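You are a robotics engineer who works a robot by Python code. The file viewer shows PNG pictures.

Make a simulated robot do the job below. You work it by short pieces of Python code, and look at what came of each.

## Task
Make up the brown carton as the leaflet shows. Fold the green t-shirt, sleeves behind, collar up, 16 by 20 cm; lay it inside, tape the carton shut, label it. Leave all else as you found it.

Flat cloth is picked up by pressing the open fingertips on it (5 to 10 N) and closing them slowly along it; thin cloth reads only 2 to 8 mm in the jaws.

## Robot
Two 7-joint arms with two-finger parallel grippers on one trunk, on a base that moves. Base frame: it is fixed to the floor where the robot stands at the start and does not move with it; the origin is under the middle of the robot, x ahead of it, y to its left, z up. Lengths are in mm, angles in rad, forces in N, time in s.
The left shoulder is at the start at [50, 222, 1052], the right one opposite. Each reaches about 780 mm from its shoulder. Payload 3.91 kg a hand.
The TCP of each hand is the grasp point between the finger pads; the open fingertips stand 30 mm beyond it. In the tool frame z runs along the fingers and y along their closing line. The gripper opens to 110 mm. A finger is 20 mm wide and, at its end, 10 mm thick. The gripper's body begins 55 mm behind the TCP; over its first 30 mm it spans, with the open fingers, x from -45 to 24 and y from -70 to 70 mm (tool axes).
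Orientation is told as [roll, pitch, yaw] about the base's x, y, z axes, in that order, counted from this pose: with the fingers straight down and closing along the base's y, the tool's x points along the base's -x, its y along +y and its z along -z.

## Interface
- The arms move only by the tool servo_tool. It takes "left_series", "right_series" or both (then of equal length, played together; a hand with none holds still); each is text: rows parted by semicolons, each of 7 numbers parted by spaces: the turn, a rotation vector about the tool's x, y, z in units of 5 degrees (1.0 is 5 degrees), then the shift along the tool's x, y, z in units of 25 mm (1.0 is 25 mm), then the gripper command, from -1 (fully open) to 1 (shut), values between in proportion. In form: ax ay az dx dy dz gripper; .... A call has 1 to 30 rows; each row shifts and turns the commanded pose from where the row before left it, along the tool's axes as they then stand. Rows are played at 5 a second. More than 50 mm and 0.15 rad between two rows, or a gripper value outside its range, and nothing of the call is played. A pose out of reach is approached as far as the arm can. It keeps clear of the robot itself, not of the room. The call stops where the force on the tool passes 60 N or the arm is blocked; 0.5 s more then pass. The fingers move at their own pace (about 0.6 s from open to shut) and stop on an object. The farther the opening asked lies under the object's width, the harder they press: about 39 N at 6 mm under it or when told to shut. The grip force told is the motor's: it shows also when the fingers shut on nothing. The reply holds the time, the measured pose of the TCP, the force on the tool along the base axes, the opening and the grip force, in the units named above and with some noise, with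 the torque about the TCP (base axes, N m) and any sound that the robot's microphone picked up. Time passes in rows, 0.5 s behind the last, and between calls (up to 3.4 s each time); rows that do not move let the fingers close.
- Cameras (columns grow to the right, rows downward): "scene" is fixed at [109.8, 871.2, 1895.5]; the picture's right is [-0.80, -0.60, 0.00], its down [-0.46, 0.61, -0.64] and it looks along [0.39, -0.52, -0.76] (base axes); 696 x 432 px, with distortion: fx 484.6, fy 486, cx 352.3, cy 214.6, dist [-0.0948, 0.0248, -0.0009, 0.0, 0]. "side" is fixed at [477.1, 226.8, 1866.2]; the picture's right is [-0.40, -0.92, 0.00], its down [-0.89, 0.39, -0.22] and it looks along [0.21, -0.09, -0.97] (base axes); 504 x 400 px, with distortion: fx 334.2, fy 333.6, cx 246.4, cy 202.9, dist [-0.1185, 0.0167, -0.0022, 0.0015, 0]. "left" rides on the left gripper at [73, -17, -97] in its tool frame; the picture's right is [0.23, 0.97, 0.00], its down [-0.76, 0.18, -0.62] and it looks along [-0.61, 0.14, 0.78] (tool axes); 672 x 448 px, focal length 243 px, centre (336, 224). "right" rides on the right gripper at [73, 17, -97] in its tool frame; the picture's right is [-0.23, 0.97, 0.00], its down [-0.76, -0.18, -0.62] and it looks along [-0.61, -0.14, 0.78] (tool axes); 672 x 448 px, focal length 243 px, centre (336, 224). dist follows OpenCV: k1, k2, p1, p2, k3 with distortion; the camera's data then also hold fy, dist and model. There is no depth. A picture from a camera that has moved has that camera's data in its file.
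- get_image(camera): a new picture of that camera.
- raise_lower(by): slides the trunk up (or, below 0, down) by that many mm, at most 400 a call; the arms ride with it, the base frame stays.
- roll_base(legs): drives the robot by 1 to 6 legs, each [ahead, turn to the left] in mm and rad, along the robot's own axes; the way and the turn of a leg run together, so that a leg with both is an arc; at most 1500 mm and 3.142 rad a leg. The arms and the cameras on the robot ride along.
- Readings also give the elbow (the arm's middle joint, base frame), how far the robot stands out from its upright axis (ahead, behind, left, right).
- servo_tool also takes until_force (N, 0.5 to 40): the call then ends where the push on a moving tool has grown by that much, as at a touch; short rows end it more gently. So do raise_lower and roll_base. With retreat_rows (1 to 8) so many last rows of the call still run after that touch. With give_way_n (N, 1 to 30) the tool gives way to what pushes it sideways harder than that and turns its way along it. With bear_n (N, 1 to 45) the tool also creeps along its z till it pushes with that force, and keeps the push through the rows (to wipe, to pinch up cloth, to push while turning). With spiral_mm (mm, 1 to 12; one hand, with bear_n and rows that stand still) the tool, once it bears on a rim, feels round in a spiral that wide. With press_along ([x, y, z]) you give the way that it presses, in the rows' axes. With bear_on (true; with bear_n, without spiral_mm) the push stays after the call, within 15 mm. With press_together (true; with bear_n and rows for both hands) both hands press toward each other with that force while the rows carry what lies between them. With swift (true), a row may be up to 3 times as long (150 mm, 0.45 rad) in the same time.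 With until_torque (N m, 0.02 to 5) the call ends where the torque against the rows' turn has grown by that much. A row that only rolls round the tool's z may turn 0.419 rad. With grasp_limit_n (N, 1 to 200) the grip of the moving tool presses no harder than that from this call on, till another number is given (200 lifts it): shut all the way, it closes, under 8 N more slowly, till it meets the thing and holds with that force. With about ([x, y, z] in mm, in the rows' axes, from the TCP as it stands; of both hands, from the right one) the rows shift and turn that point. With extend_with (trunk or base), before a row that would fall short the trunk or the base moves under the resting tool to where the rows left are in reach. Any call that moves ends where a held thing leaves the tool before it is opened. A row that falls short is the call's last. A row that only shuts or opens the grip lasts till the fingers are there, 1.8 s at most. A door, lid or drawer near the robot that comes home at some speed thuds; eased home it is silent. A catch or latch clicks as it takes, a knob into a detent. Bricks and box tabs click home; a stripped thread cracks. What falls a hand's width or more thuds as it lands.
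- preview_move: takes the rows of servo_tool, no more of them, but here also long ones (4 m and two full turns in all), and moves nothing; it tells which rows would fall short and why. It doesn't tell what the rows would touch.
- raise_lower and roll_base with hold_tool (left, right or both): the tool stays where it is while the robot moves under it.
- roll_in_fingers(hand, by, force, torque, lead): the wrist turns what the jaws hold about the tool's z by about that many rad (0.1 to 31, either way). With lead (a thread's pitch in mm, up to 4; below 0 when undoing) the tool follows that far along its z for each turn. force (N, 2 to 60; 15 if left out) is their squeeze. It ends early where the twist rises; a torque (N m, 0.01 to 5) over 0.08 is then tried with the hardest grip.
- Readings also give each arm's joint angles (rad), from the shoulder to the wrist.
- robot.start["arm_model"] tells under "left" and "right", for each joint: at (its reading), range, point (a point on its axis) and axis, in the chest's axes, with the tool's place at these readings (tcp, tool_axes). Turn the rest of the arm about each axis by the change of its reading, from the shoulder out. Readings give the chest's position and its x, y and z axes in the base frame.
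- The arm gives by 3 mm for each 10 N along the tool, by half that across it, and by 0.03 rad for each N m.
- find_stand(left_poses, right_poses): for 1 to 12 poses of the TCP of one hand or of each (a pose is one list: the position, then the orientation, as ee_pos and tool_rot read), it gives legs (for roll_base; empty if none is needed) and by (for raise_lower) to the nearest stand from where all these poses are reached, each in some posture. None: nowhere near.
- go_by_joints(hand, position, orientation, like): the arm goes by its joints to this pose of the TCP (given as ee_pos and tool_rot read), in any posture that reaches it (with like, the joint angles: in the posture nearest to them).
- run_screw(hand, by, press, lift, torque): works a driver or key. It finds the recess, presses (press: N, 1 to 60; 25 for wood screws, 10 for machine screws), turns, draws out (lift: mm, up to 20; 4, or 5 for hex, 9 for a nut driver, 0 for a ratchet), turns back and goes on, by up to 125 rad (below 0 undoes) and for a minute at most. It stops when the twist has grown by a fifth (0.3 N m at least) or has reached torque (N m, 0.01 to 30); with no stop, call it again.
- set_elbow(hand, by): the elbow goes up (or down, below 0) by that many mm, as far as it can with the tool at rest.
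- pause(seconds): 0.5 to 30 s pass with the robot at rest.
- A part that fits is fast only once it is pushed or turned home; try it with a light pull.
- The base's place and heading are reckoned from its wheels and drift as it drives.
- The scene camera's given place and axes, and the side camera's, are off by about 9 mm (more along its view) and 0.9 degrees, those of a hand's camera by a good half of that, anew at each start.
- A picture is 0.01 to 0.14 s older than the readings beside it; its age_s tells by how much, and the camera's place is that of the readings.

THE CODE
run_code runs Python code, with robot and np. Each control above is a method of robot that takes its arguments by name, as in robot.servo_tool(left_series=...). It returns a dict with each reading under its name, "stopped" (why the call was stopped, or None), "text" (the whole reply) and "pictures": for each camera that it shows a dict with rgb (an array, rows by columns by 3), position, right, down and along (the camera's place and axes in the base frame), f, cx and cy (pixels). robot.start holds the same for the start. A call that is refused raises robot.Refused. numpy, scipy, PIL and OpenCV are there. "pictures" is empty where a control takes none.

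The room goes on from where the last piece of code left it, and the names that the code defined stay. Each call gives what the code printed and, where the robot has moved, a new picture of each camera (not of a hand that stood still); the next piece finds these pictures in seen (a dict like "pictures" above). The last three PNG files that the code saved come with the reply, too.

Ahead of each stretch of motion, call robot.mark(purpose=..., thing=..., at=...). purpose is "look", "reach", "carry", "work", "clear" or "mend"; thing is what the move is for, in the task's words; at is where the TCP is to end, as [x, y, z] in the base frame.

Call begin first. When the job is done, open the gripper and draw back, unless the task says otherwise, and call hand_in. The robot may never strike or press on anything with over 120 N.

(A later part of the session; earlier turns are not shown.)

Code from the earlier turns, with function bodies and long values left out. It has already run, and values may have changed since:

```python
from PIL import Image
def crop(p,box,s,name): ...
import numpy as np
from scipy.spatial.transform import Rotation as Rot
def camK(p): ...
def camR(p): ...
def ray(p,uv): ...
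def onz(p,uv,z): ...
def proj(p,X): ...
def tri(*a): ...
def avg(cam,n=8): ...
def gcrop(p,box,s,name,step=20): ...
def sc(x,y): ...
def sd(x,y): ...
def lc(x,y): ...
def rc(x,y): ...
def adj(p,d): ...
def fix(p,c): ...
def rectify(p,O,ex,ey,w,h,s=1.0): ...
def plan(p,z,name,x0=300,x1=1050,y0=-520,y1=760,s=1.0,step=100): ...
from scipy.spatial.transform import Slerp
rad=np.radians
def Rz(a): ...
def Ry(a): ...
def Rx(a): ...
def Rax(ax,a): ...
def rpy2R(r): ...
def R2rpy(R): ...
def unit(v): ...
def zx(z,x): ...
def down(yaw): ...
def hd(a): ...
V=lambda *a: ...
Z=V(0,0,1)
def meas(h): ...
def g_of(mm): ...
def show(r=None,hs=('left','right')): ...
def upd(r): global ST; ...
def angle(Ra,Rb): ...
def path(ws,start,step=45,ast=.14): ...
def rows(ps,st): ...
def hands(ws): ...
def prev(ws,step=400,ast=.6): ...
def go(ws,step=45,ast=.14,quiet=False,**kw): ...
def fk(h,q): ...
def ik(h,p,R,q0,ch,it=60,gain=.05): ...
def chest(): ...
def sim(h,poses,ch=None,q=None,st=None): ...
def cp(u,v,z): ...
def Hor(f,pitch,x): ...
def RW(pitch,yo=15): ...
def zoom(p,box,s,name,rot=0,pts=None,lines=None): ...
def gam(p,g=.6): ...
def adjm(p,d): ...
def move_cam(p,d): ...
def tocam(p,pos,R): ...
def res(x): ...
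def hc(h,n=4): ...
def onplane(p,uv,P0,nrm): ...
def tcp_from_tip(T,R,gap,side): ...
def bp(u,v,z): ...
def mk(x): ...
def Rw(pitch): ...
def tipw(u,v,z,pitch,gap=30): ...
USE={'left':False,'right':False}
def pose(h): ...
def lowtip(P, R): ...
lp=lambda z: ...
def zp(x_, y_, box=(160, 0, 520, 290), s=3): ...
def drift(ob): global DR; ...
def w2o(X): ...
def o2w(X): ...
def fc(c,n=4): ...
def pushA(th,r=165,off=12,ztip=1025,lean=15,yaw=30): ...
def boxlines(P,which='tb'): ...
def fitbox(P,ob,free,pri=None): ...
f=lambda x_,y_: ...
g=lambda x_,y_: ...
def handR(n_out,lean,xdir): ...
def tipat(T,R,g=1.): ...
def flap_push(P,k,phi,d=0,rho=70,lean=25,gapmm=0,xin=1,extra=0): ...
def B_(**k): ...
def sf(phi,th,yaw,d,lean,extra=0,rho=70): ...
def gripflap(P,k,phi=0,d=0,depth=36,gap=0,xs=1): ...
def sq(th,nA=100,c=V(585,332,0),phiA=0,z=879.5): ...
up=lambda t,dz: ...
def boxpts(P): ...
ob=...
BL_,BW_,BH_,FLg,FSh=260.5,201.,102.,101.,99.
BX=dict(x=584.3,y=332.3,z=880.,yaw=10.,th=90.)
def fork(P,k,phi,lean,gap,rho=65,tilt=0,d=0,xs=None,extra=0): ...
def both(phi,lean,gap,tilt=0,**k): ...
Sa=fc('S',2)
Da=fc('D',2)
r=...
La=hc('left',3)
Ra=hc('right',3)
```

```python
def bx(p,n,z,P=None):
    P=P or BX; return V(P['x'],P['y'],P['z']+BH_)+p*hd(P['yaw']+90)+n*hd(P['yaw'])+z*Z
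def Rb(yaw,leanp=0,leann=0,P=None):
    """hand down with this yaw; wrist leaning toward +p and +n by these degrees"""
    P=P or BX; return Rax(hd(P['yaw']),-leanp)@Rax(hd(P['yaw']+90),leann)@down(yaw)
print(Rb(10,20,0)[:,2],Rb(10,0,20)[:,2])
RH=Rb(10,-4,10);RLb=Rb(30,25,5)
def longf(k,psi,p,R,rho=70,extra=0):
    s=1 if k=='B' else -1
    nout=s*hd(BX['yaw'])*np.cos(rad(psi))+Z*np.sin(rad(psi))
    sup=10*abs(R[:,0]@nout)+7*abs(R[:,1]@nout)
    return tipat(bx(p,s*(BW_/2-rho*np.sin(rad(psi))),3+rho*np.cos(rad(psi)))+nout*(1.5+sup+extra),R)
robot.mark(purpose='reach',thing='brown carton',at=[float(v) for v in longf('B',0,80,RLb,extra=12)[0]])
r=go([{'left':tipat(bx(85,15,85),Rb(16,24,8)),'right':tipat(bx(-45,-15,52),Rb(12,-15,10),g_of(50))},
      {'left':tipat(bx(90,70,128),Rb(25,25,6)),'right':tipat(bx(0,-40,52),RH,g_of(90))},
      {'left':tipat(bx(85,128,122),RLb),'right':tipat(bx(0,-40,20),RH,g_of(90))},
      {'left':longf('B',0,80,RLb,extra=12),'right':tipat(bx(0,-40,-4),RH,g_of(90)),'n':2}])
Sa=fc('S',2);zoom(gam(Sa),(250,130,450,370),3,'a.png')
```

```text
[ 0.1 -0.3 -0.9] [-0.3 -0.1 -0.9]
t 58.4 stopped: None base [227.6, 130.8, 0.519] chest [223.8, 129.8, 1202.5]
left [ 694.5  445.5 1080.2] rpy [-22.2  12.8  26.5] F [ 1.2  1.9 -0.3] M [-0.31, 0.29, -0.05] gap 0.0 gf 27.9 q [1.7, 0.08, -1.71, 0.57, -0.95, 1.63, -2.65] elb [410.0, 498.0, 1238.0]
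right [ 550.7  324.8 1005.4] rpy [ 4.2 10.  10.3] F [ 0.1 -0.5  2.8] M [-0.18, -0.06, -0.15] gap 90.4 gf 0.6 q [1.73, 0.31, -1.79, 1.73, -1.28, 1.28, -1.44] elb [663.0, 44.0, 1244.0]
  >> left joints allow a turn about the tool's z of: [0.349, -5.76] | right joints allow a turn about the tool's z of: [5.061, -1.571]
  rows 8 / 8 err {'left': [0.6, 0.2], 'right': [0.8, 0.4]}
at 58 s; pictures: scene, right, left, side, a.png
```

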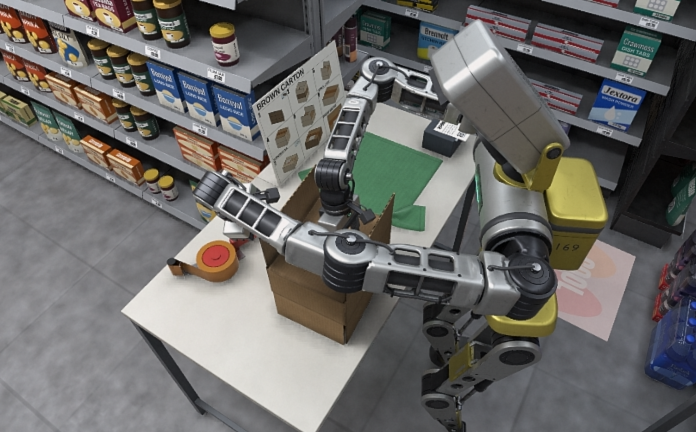

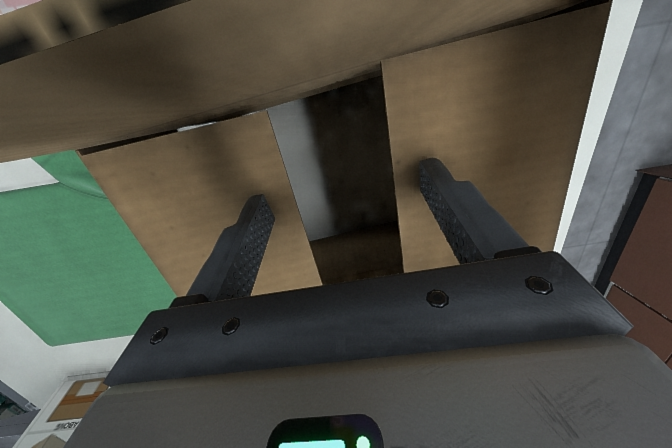

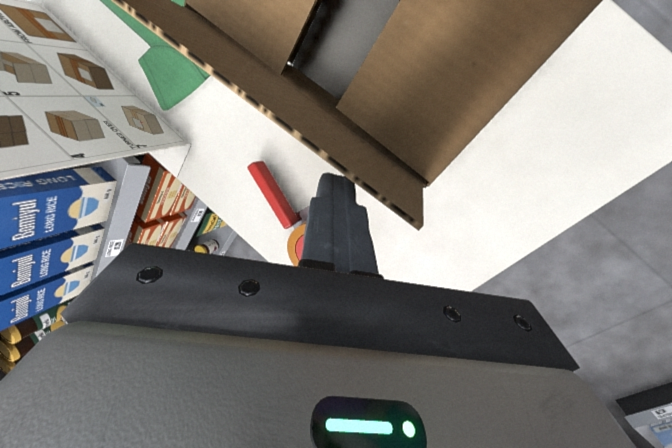

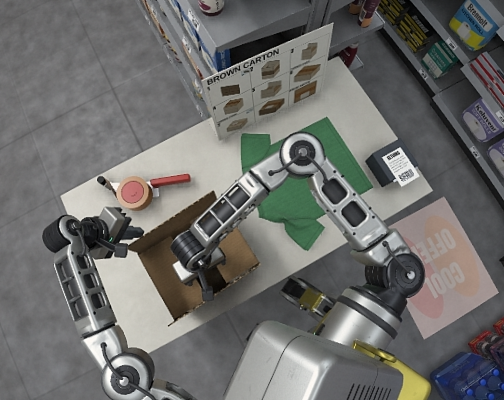

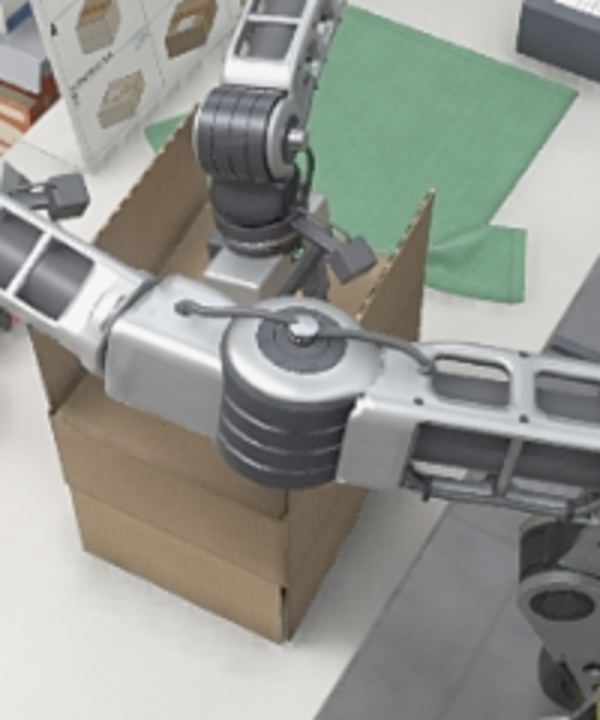

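```python
robot.mark(purpose='work',thing='brown carton',at=[float(v) for v in longf('B',88,80,RLb)[0]])
r=go([{'left':longf('B',a,78,RLb,rho=82),'n':2} for a in (5,20,35)]);show(hs=['right'])
Sa=fc('S',2);Da=fc('D',2);zoom(gam(Sa),(250,130,450,370),3,'a.png',lines=boxlines({**BX,'At':90,'Ct':90,'Bt':35}))
```

```text
t 60.0 stopped: None base [227.5, 130.8, 0.519] chest [223.7, 129.7, 1202.1]
left [ 633.2  432.1 1085.1] rpy [-22.3  12.4  26.7] F [3.9 3.6 4.5] M [-0.17, 0.26, -0.19] gap 0.0 gf 27.8 q [1.77, 0.38, -1.74, 1.17, -0.93, 1.46, -2.41] elb [351.0, 566.0, 1256.0]
  >> left joints allow a turn about the tool's z of: [0.698, -5.76]
  rows 6 / 6 err {'left': [1.2, 0.4]}
t 60.0 stopped: None base [227.5, 130.8, 0.519] chest [223.7, 129.7, 1202.1]
right [ 550.2  324.6 1005.5] rpy [ 4.3 10.1 10.3] F [-2.5 -0.4  1.1] M [-0.07, -0.02, -0.22] gap 90.4 gf 0.0 q [1.73, 0.31, -1.79, 1.73, -1.28, 1.28, -1.44] elb [663.0, 43.0, 1243.0]
  >> left joints allow a turn about the tool's z of: [0.698, -5.76]
at 60 s; pictures: scene, left, side, a.png
```

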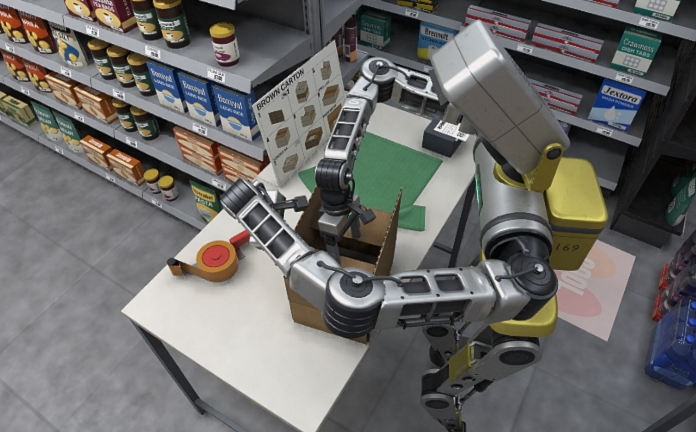

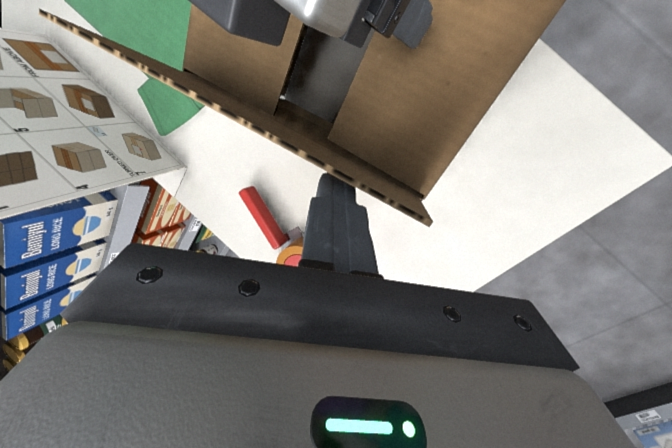

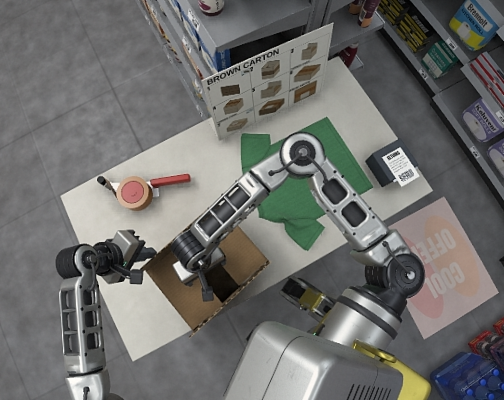

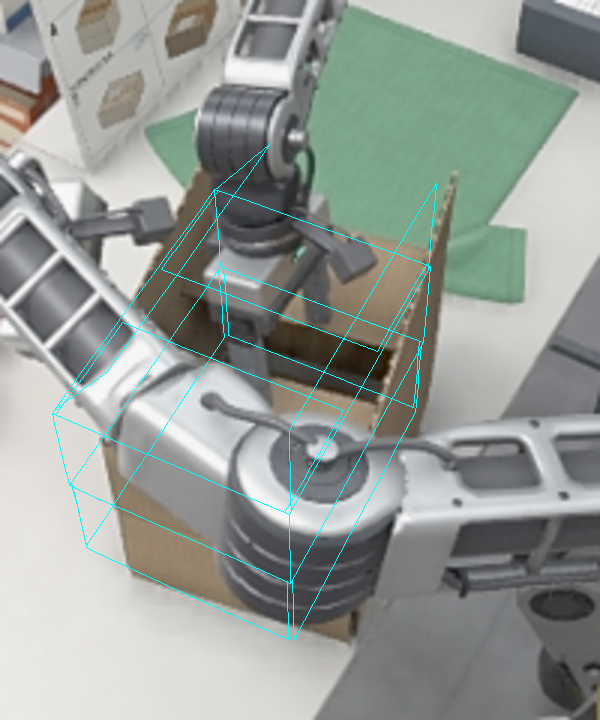

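```python
La=hc('left',3);Ra=hc('right',3)
BX.update(x=555,y=330,yaw=22,At=92,Ct=95,Bt=10,Dt=0)
ob=[(Sa,'Dt0',(401.5,187)),(Sa,'Ab1',(294,321.5)),(Sa,'Db1',(367,343)),(Da,'Dt0',(269,262)),(Da,'Dt1',(190,336)),(La,'Bt1',(40,11)),(La,'Bt0',(432,223)),(La,'ABu',(423,198)),(La,'At1',(327,138)),(La,'Ct0',(274,112))]
BX=fitbox(BX,ob,['x','y','z','yaw','th','At','Ct','Bt','Dt','rx','ry'],dict(rx=1,ry=2,th=3,At=5,Ct=5,Dt=4))
o=boxpts(BX);print(o['Db1'],o['Db0'])
zoom(gam(Da),(110,170,310,350),4,'a.png',lines=boxlines(BX,'t'))
Image.fromarray(gam(Ra)['rgb']).save('b.png')
```

```text
{'x': 559.1, 'y': 319.1, 'z': 875.9, 'yaw': 19.4, 'th': 88.5, 'At': 90.9, 'Ct': 98.2, 'Bt': 5.3, 'Dt': -0.4, 'rx': 0.2, 'ry': -0.8}
res [ 0.2  0.2 -0.1 -0.3  1.  -0.2  1.5 -2.3 -0.4  0.1  0.2 -0.5  0.   0.6  0.2 -0.8  0.1  0.  -0.2  1.8]
[422.5 408.6 773.9] [507.  169.2 773.1]
at 60 s; pictures: a.png, b.png
```

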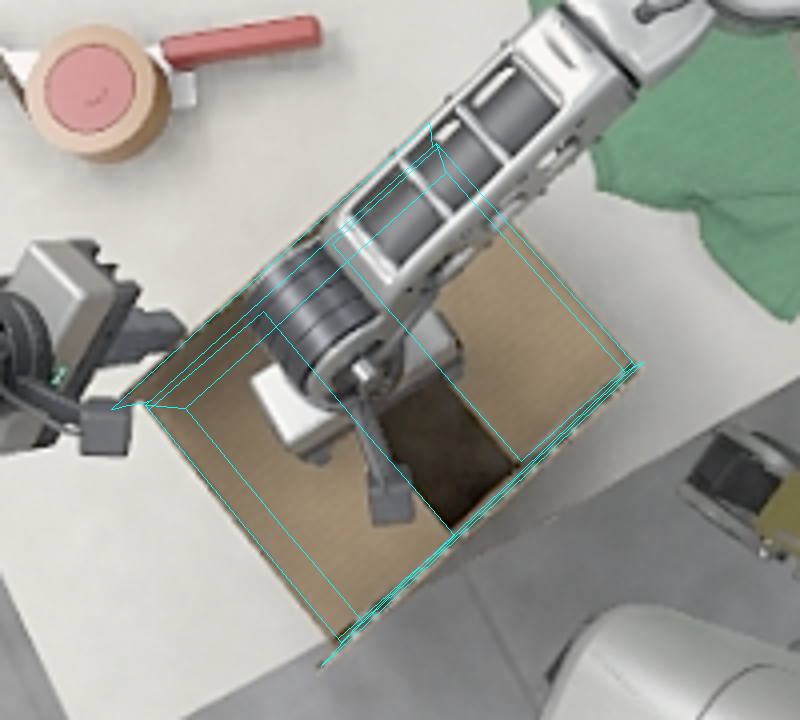

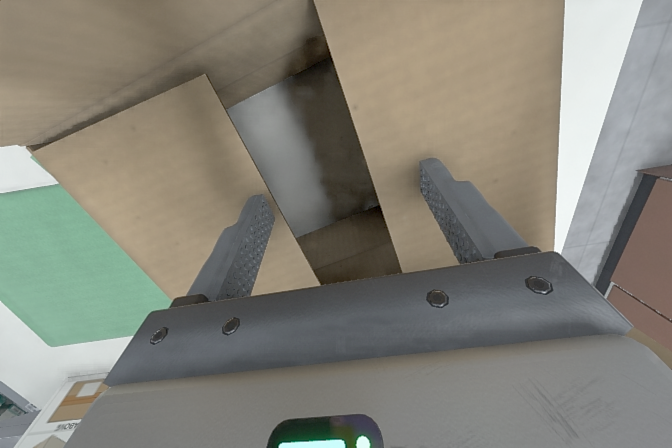

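```python
BX.update(z=880.,rx=0,ry=0,th=90.)
def sidegrip(P,k,psi,end=1,lean=58,rho=62,dep=38,gap=0,back=0):
    """grip long flap k near its end (end=+1: +p side) with the hand leaning that way"""
    s=1 if k=='B' else -1;pv=hd(P['yaw']+90);nv=hd(P['yaw'])
    dirf=Z*np.cos(rad(psi))-s*nv*np.sin(rad(psi))
    T=bx(end*(BL_/2-3.3-dep),s*BW_/2,3,P)+rho*dirf
    R=zx(-(end*pv*np.sin(rad(lean))+dirf*np.cos(rad(lean))),dirf)
    return (T-(28+back)*R[:,2],R,g_of(gap) if gap else 1.)
BX2={**BX,'x':588,'y':333,'yaw':10.}
mid={**BX,'x':574,'y':326,'yaw':14.7}
robot.mark(purpose='reach',thing='brown carton',at=[float(v) for v in sidegrip(BX,'B',2)[0]])
pl,Rl=meas('left');pre=sidegrip(BX,'B',2,gap=44,back=62)
ws=[{'left':(pl+18*hd(19)+15*hd(109),Rl,1.)},{'left':((pl+pre[0])/2+28*hd(19)+25*hd(109),Slerp([0,1],Rot.from_matrix([Rl,pre[1]]))(.5).as_matrix(),g_of(20))},{'left':pre},{'left':sidegrip(BX,'B',2,gap=44)}]
prev(ws+[{'left':sidegrip(mid,'B',10)},{'left':sidegrip(BX2,'B',25)},{'left':sidegrip(BX2,'B',72)},{'left':sidegrip(BX2,'B',72,back=60)}])
```

```text
11 rows: every row is in reach
at 60 s; pictures: scene, side
```

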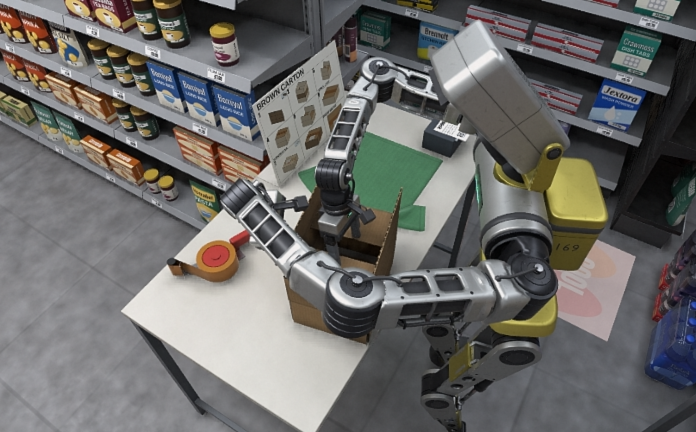

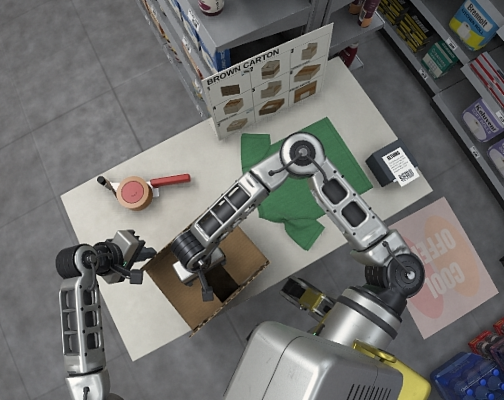

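```python
r=go(ws)
La=hc('left',2);zoom(gam(La),(150,0,560,300),2.5,'a.png',lines=boxlines({**BX,'Bt':2},'t'))
```

```text
t 63.6 stopped: None base [227.5, 130.8, 0.519] chest [223.7, 129.9, 1202.1]
left [ 613.4  457.  1060.1] rpy [ -3.2  58.1 106.6] F [ 2.8  3.7 -0.1] M [-0.38, 0.36, -0.28] gap 44.1 gf 0.0 q [1.6, 0.71, -1.75, 1.36, -0.49, 1.09, -1.49] elb [273.0, 622.0, 1205.0]
  >> left joints allow a turn about the tool's z of: [1.745, -4.887]
  rows 15 / 15 err {'left': [2.0, 0.4]}
at 64 s; pictures: scene, left, side, a.png
```

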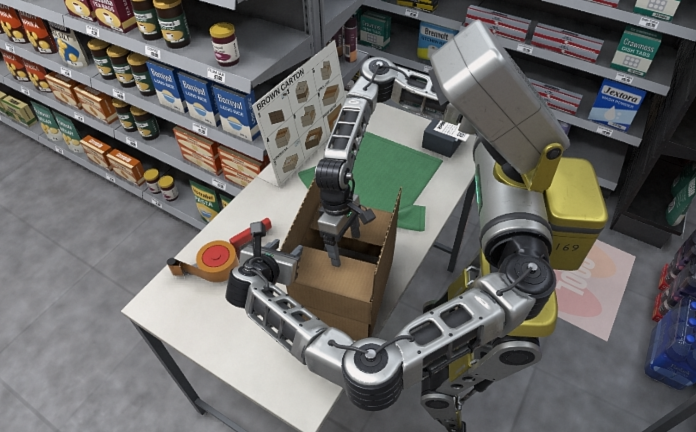

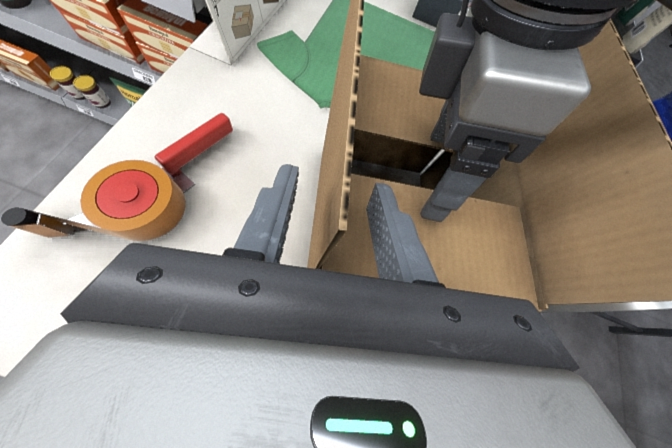

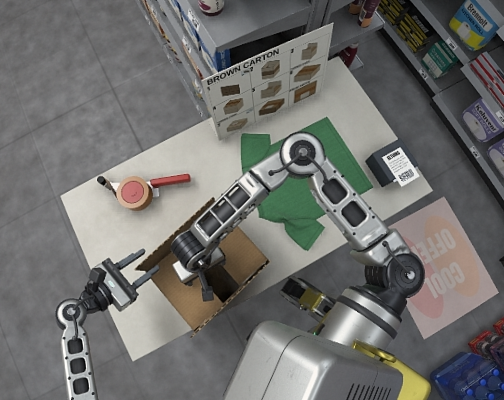

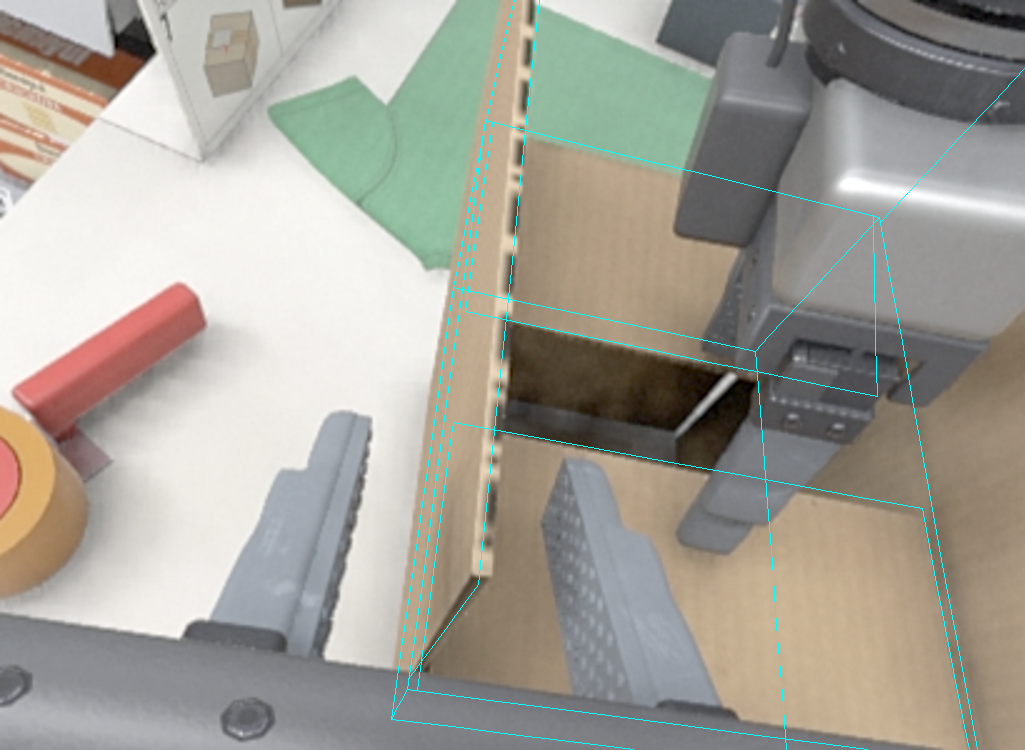

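```python
robot.mark(purpose='work',thing='brown carton',at=[float(v) for v in sidegrip(BX2,'B',70)[0]])
r=go([{'left':sidegrip(BX,'B',2),'n':2,'gnow':1},{'left':sidegrip(mid,'B',8),'n':2},{'left':sidegrip(BX2,'B',18),'n':2}]+[{'left':sidegrip(BX2,'B',a)} for a in (26,34,42,50,57,64,70)]);show(hs=['right'])
BX={**BX2,'Bt':70,'Dt':0,'At':90,'Ct':90}
Sa=fc('S',2);Da=fc('D',2);zoom(gam(Sa),(250,130,450,370),3,'a.png',lines=boxlines(BX))
```

```text
t 66.5 stopped: None base [227.5, 130.8, 0.519] chest [223.7, 129.9, 1202.2]
left [ 596.   448.9 1011.4] rpy [-78.4  17.3  43.7] F [-0.1  0.3  0.6] M [-0.02, 0.51, 0.08] gap 3.0 gf 38.9 q [0.99, 0.9, -1.28, 1.63, -0.49, 0.68, -2.83] elb [193.0, 624.0, 1097.0]
  >> left joints allow a turn about the tool's z of: [0.524, -6.283]
  rows 13 / 13 err {'left': [0.3, 0.8]}
t 66.5 stopped: None base [227.5, 130.8, 0.519] chest [223.7, 129.9, 1202.2]
right [ 550.5  325.1 1005.6] rpy [ 4.4  9.9 10.4] F [0.3 0.4 1.6] M [0.13, 0.0, -0.25] gap 90.4 gf 0.1 q [1.73, 0.31, -1.79, 1.73, -1.28, 1.28, -1.44] elb [663.0, 44.0, 1243.0]
  >> left joints allow a turn about the tool's z of: [0.524, -6.283]
at 66 s; pictures: scene, left, side, a.png
```

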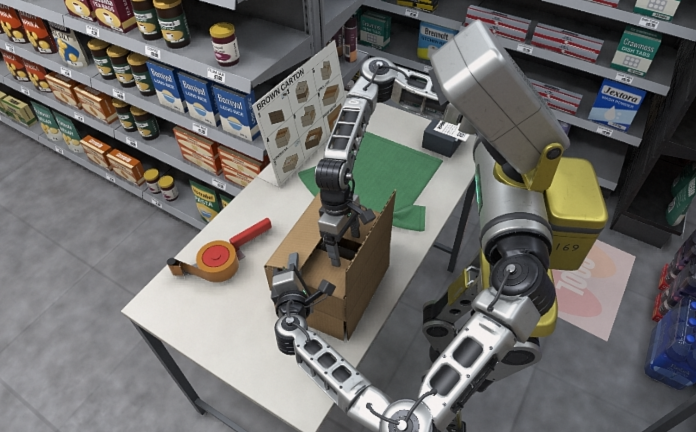

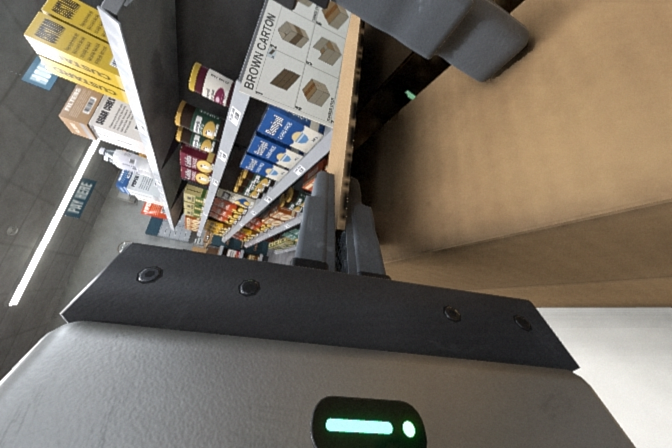

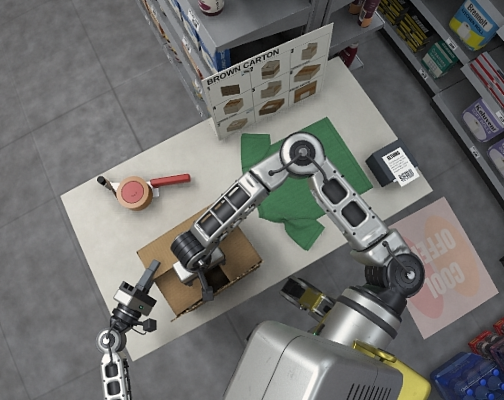

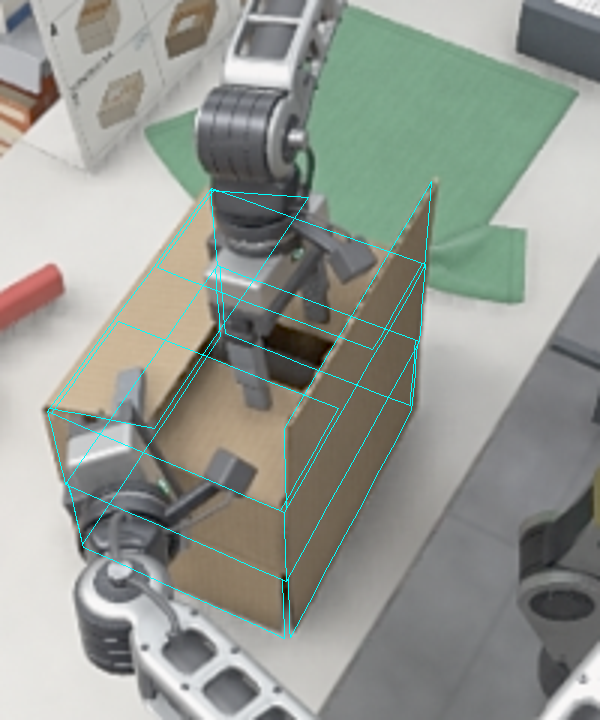

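```python
RRb=Rb(10,-20,0)
robot.mark(purpose='reach',thing='brown carton',at=[float(v) for v in longf('D',0,0,RRb,extra=12)[0]])
r=go([{'right':tipat(bx(0,-45,45),RH,g_of(70))},{'right':tipat(bx(0,-70,125),Rb(10,-10,5),g_of(20))},{'right':tipat(bx(0,-125,125),RRb)},{'right':longf('D',0,0,RRb,rho=78,extra=10)}],quiet=True)
robot.mark(purpose='work',thing='brown carton',at=[float(v) for v in longf('D',90,0,RRb)[0]])
r=go([{'right':longf('D',a,0,RRb,rho=78)} for a in (3,15,30,45,60,75,86)]);show(hs=['left'])
Sa=fc('S',2);Da=fc('D',2);zoom(gam(Sa),(250,130,450,370),3,'a.png',lines=boxlines({**BX,'Dt':86}))
```

```text
t 70.1 stopped: None base [227.5, 130.8, 0.519] chest [223.7, 129.8, 1203.0]
right [ 565.9  319.3 1022. ] rpy [20.4  0.5 10.3] F [-3.9  0.5  2.9] M [-0.11, 0.11, -0.08] gap 0.0 gf 28.2 q [1.77, 0.5, -1.8, 1.98, -1.54, 1.03, -1.32] elb [672.0, -14.0, 1253.0]
  >> right joints allow a turn about the tool's z of: [4.363, -1.571]
  rows 7 / 7 err {'right': [1.3, 0.7]}
t 70.1 stopped: None base [227.5, 130.8, 0.519] chest [223.7, 129.8, 1203.0]
left [ 597.7  450.5 1011.2] rpy [-78.6  17.   45.3] F [4.7 3.  0. ] M [-0.18, 0.44, 0.5] gap 3.0 gf 38.7 q [0.98, 0.9, -1.27, 1.64, -0.49, 0.64, -2.83] elb [191.0, 624.0, 1097.0]
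  >> right joints allow a turn about the tool's z of: [4.363, -1.571]
at 70 s; pictures: scene, right, side, a.png
```

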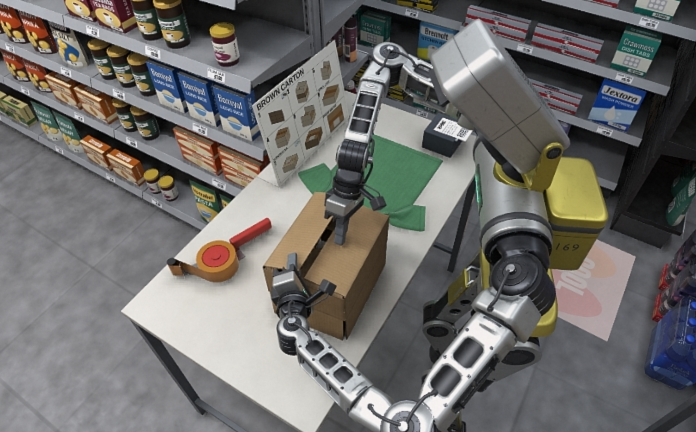

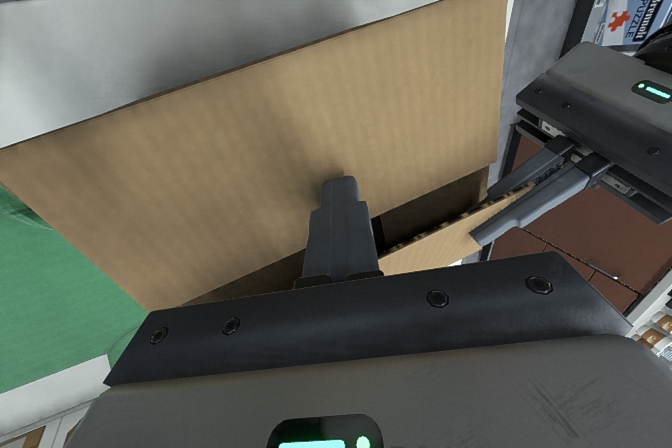

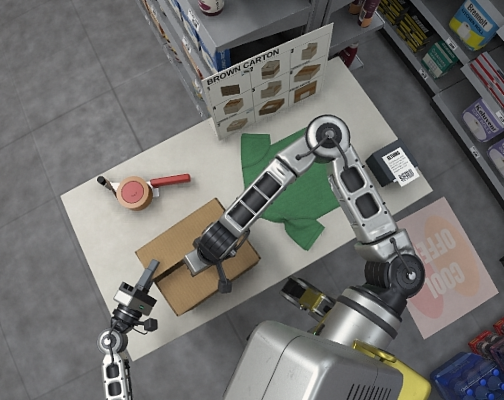

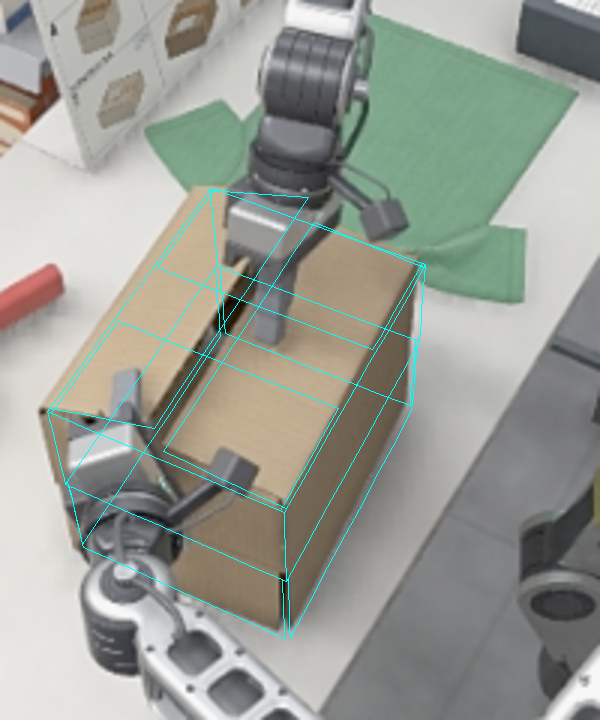

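```python
BX.update(x=596,y=334,yaw=14)
robot.mark(purpose='clear',thing='brown carton',at=[560,200,1150])
USE['left']=True
r=go([{'left':sidegrip(BX2,'B',58),'right':longf('D',70,0,RRb,rho=78)},{'left':sidegrip(BX2,'B',46),'right':longf('D',45,0,RRb,rho=78)},
      {'left':sidegrip(BX2,'B',42,gap=26),'right':longf('D',25,-5,RRb,rho=95),'n':2,'gnow':1},
      {'left':sidegrip(BX2,'B',42,gap=26,back=62),'right':tipat(bx(-40,-70,130),Rb(0,-22,-5))}])
USE['left']=False
Sa=fc('S',2);Da=fc('D',2);La=hc('left',2);Ra=hc('right',2)
gcrop(gam(Sa),(250,150,420,350),5,'a.png',10);gcrop(gam(Da),(120,180,280,330),5,'b.png',10)
```

```text
t 72.2 stopped: None base [227.6, 130.8, 0.519] chest [223.9, 130.0, 1202.1]
left [ 585.7  500.7 1067. ] rpy [-59.2  39.1  53.3] F [ 0.8  2.6 -0.1] M [-0.15, -0.02, 0.04] gap 25.8 gf 0.0 q [1.36, 0.94, -1.47, 1.51, -0.56, 0.98, -2.19] elb [204.0, 639.0, 1165.0]
right [ 538.  269. 1137.] rpy [22.2  0.3 -1.2] F [ 0.5  0.5 -1.9] M [-0.03, 0.06, -0.15] gap 0.0 gf 28.1 q [2.05, 0.65, -1.64, 2.19, -1.33, 1.19, -1.03] elb [653.0, -68.0, 1315.0]
  >> left joints allow a turn about the tool's z of: [0.873, -5.76] | right joints allow a turn about the tool's z of: [4.887, -1.92]
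  rows 8 / 8 err {'left': [0.6, 0.3], 'right': [1.7, 0.7]}
at 72 s; pictures: scene, right, left, side, a.png, b.png
```

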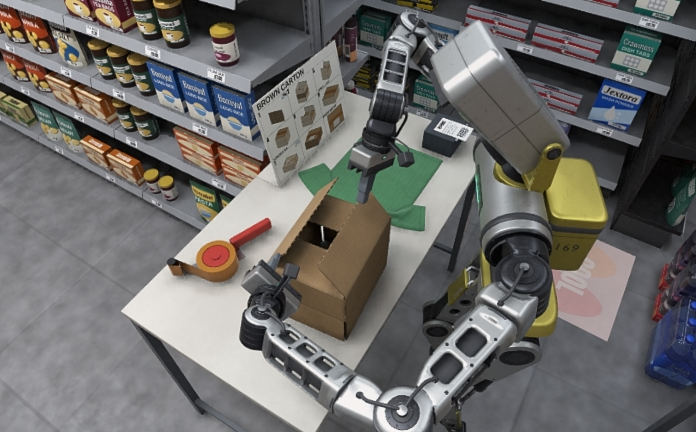

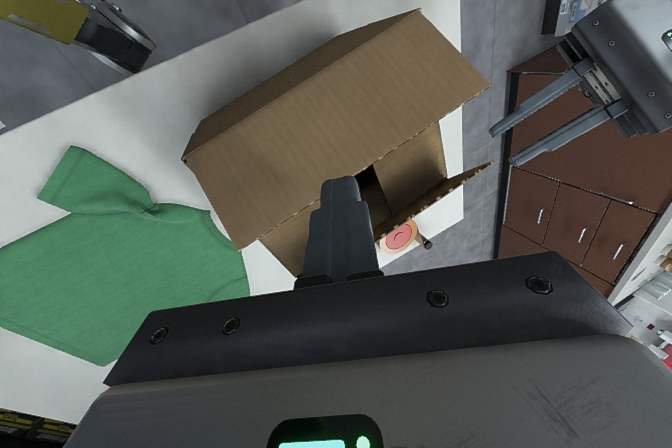

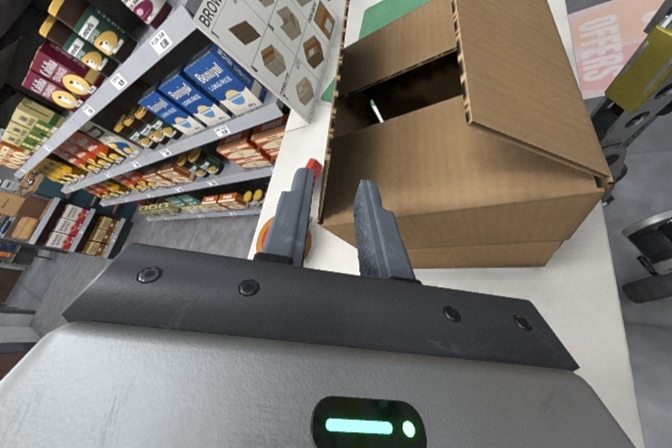

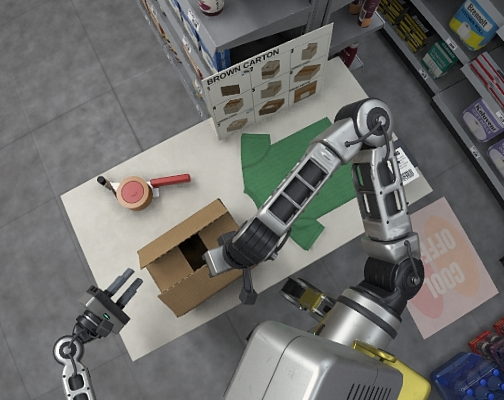

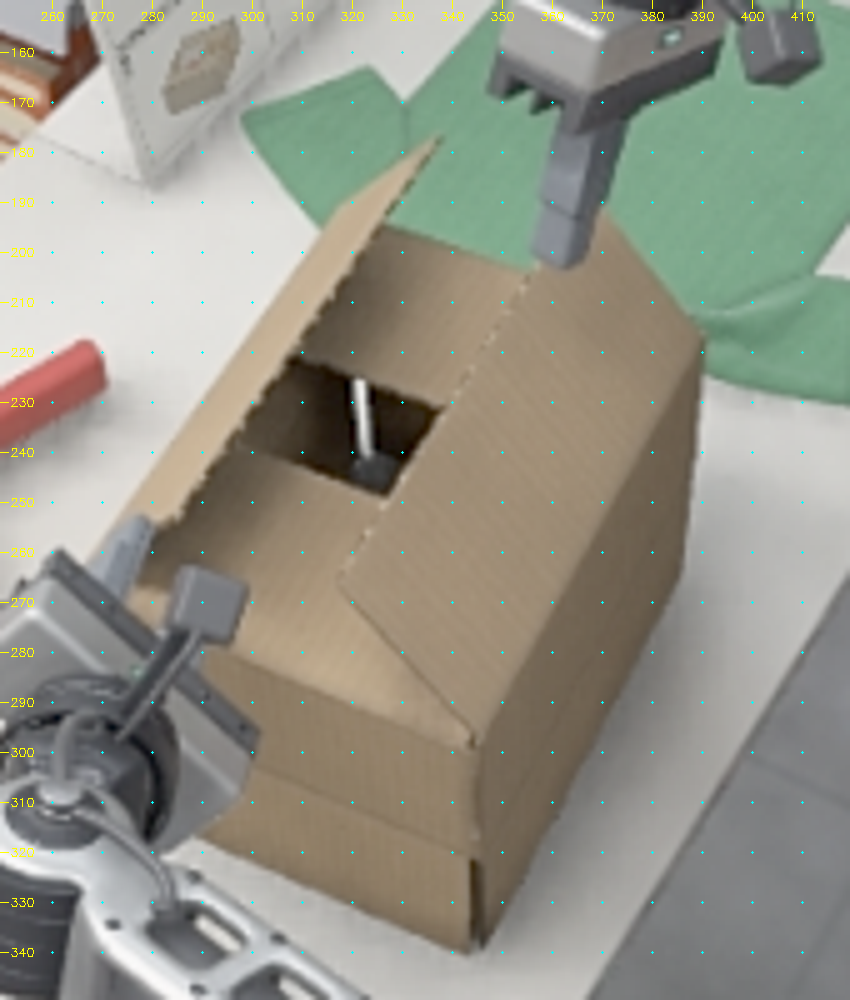

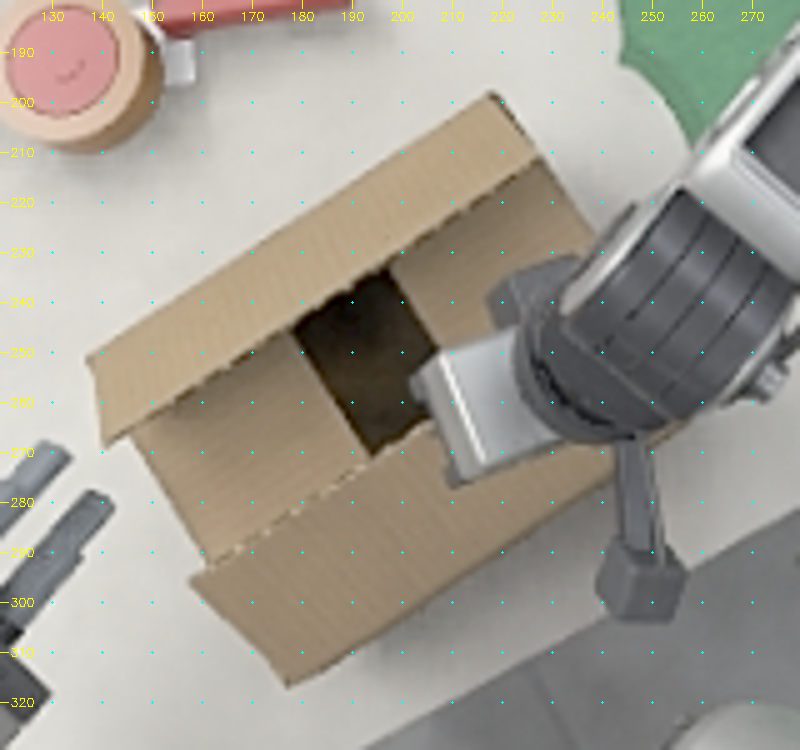

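```python
def boxpts(P):
    L_,W_,H_=P.get('L',BL_),P.get('W',BW_),P.get('H',BH_)
    th=P.get('th',90.);l=V(0,1,0);dA=hd(90+th)
    AB=l*L_/2-dA*W_/2;BC=AB-l*L_;CD=BC+dA*W_;DA=AB+dA*W_
    FS,FL=P.get('FS',FSh),P.get('FL',FLg)
    walls={'A':(DA,AB,FS,0),'B':(AB,BC,FL,3),'C':(BC,CD,FS,0),'D':(CD,DA,FL,3)};o={}
    for k,v in dict(AB=AB,BC=BC,CD=CD,DA=DA).items(): o[k+'l']=v;o[k+'u']=v+H_*Z
    for k,(a,b,f,dz) in walls.items():
        e=unit(b-a);inn=np.cross(e,Z);m=P.get('m',3.3)
        for s,nm,z0 in((1,'t',H_+dz),(-1,'b',-dz)):
            an=rad(P.get(k+nm,0.));d=s*Z*np.cos(an)+inn*np.sin(an)
            o[k+nm+'0']=a+m*e+z0*Z+f*d;o[k+nm+'1']=b-m*e+z0*Z+f*d
            o[k+nm+'h0']=a+m*e+z0*Z;o[k+nm+'h1']=b-m*e+z0*Z
    R=Rz(P['yaw'])@Ry(P.get('ry',0))@Rx(P.get('rx',0));c=V(P['x'],P['y'],P['z'])
    return {k:R@v+c for k,v in o.items()}
FLg=99.5
BX.update(Bt=42,Dt=52,z=881,FL=99.5,H=102)
ob=[(Sa,'Bt1',(338,176)),(Sa,'Dt1',(317.5,265.5)),(Sa,'Dth1',(345,298)),(Sa,'Dth0',(390.5,217.5)),(Sa,'Db1',(346,339)),(Sa,'Db0',(386,264)),
(Da,'Bth0',(137,251)),(Da,'Bt0',(140.5,269)),(Da,'Bth1',(218,198)),(Da,'Bt1',(227.5,211)),(Da,'Dt1',(157.5,295.5)),(Da,'Dth1',(177,317)),
(Ra,'Dt0',(238,250)),(Ra,'Dt1',(489,86)),(Ra,'Dth1',(419,10)),(Ra,'Dth0',(183,158)),(Ra,'Bt0',(493,162)),(La,'Dt1',(468,122)),(La,'Dth1',(611,182)),(La,'Bt0',(321,221))]
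BX=fitbox(BX,ob,['x','y','z','yaw','th','Bt','Dt','FL','H','L','W'][:9],dict(th=3,FL=2,H=3))
# gun: frame a (handle), b (up), t (open side); origin on the roller's axis, at the tape's middle
GA=unit(V(-.235,-.972,0));GB=np.cross(GA,Z);print(GB)
G0=(V(970,548,809.5),np.c_[GA,GB,Z]);print(np.linalg.det(G0[1]))
def grasp_in_gun(tau=40,a=200,under=True,t=11):
    z=V(-np.sin(rad(tau)),0,-np.cos(rad(tau)));return V(a,39.4,t),zx(z,V(1,0,0) if under else V(-1,0,0))
def gunpose(p,z,e,n=0,P=None):
    P=P or BX;pv=hd(P['yaw']+90);nv=hd(P['yaw'])
    return bx(p,n,z,P),np.c_[pv*np.cos(rad(e))+Z*np.sin(rad(e)),-pv*np.sin(rad(e))+Z*np.cos(rad(e)),-nv]
def hand_of(g,gg): return g[0]+g[1]@gg[0],g[1]@gg[1]
T=bx(-120,-500,0);print('stand',T)
for under in (True,False):
    gg=grasp_in_gun(under=under);hp=hand_of((w2o(G0[0]),G0[1]),gg)
    chP=(272,135,1202,-20);chT=(T[0],T[1],1230,BX['yaw'])
    rel=lambda pz,c0,c1:(Rz(c1[3]-c0[3])@(pz[0]-V(*c0[:3]))+V(*c1[:3]),Rz(c1[3]-c0[3])@pz[1])
    q=sim('left',[(hp[0]+V(-60,0,280),hp[1]),hp,(hp[0]+V(-40,0,330),hp[1])],ch=chP,st=rel(meas('left'),chest(),chP))
    sim('left',[hand_of(gunpose(*w),gg) for w in [(-170,-20,100),(-144,-55,100),(-144,10,100),(-125,18,80),(0,18,70),(125,18,40),(144,0,20),(144,-55,20),(144,-55,65)]],ch=chT,q=q,st=rel((hp[0]+V(-40,0,330),hp[1]),chP,chT))
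```

```text
{'x': 590.8, 'y': 328.9, 'z': 880.4, 'yaw': 10.3, 'th': 90.8, 'At': 90.0, 'Ct': 90.0, 'Bt': 35.9, 'Dt': 40.8, 'rx': 0.0, 'ry': 0.0, 'FL': 98.6, 'H': 99.8}
res [ -0.2   0.   -0.2   0.1   0.6  -1.9   0.3  -1.4   0.7   0.5   0.6   0.3   0.9   0.1  -1.3  -0.8  -0.8   1.4  -0.5  -0.5  -0.1  -0.    1.2  -1.4  -0.4  -0.6
   0.3  -0.8   0.    0.2   2.3  -1.    4.2  -0.7   0.    0.9  -4.6  -5.4   0.7 -60.7]
[-1.   0.2  0. ]
-1.0000000000000002
stand [120.4 121.2 982.4]
Traceback (most recent call last):
  File "code58", line 37, in <module>
    q=sim('left',[(hp[0]+V(-60,0,280),hp[1]),hp,(hp[0]+V(-40,0,330),hp[1])],ch=chP,st=rel(meas('left'),chest(),chP))
  File "code7", line 101, in sim
    for p,R,g in path([{h:(w[0],w[1],0)}],{h:cur},60,.25)[h]:
                 ~~~~^^^^^^^^^^^^^^^^^^^^^^^^^^^^^^^^^^^^
  File "code7", line 42, in path
    n=max([w.get('n',1)]+[int(np.ceil(max(np.linalg.norm(np.array(tg[h][0])-cur[h][0])/s,angle(cur[h][1],tg[h][1])/a)-1e-6)) for h in hs])
                                                                                         ~~~~~^^^^^^^^^^^^^^^^^^^^
  File "code7", line 32, in angle
    def angle(Ra,Rb): return np.linalg.norm(Rot.from_matrix(Ra.T@Rb).as_rotvec())
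                                            ~~~~~~~~~~~~~~~^^^^^^^^^
ValueError: Non-positive determinant (left-handed or null coordinate frame) in rotation matrix 0: [[-0.2 -0.7 -0.6]
 [ 0.2 -0.7  0.7]
 [ 1.  -0.1 -0.3]].
at 72 s; pictures: none, as the robot has not moved
```

```python
BX=fitbox(BX,ob[:-1],['x','y','z','yaw','th','Bt','Dt','FL','H','W','L'],dict(th=3,FL=2,H=3,W=3,L=3))
G0=(V(970,548,809.5),np.c_[GA,GB,-Z])
def grasp_in_gun(tau=40,a=200,under=True,t=11):
    z=V(-np.sin(rad(tau)),0,np.cos(rad(tau)));return V(a,39.4,-t),zx(z,V(1,0,0) if under else V(-1,0,0))
def gunpose(p,z,e,n=0,P=None):
    P=P or BX;pv=hd(P['yaw']+90);nv=hd(P['yaw'])
    return bx(p,n,z,P),np.c_[pv*np.cos(rad(e))+Z*np.sin(rad(e)),-pv*np.sin(rad(e))+Z*np.cos(rad(e)),nv]
T=bx(-120,-500,0);print('stand',T)
for under in (True,False):
    gg=grasp_in_gun(under=under);hp=hand_of((w2o(G0[0]),G0[1]),gg)
    chP=(272,135,1202,-20);chT=(T[0],T[1],1230,BX['yaw'])
    q=sim('left',[(hp[0]+V(-60,0,280),hp[1]),hp,(hp[0]+V(-40,0,330),hp[1])],ch=chP,st=rel(meas('left'),chest(),chP))
    sim('left',[hand_of(gunpose(*w),gg) for w in [(-170,-20,100),(-144,-55,100),(-144,10,100),(-125,18,80),(0,18,70),(125,18,40),(144,0,20),(144,-55,20),(144,-55,65)]],ch=chT,q=q,st=rel((hp[0]+V(-40,0,330),hp[1]),chP,chT))
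```

```text
code7:10: RuntimeWarning: invalid value encountered in divide
  def unit(v): v=np.array(v,float); return v/np.linalg.norm(v)
Traceback (most recent call last):
  File "code59", line 2, in <module>
    BX=fitbox(BX,ob[:-1],['x','y','z','yaw','th','Bt','Dt','FL','H','W','L'],dict(th=3,FL=2,H=3,W=3,L=3))
  File "code34", line 27, in fitbox
    s=least_squares(f,[P.get(k,0.) for k in free],loss='soft_l1');Q={**P,**dict(zip(free,s.x))}
ValueError: Residuals are not finite in the initial point.
at 72 s; pictures: none, as the robot has not moved
```

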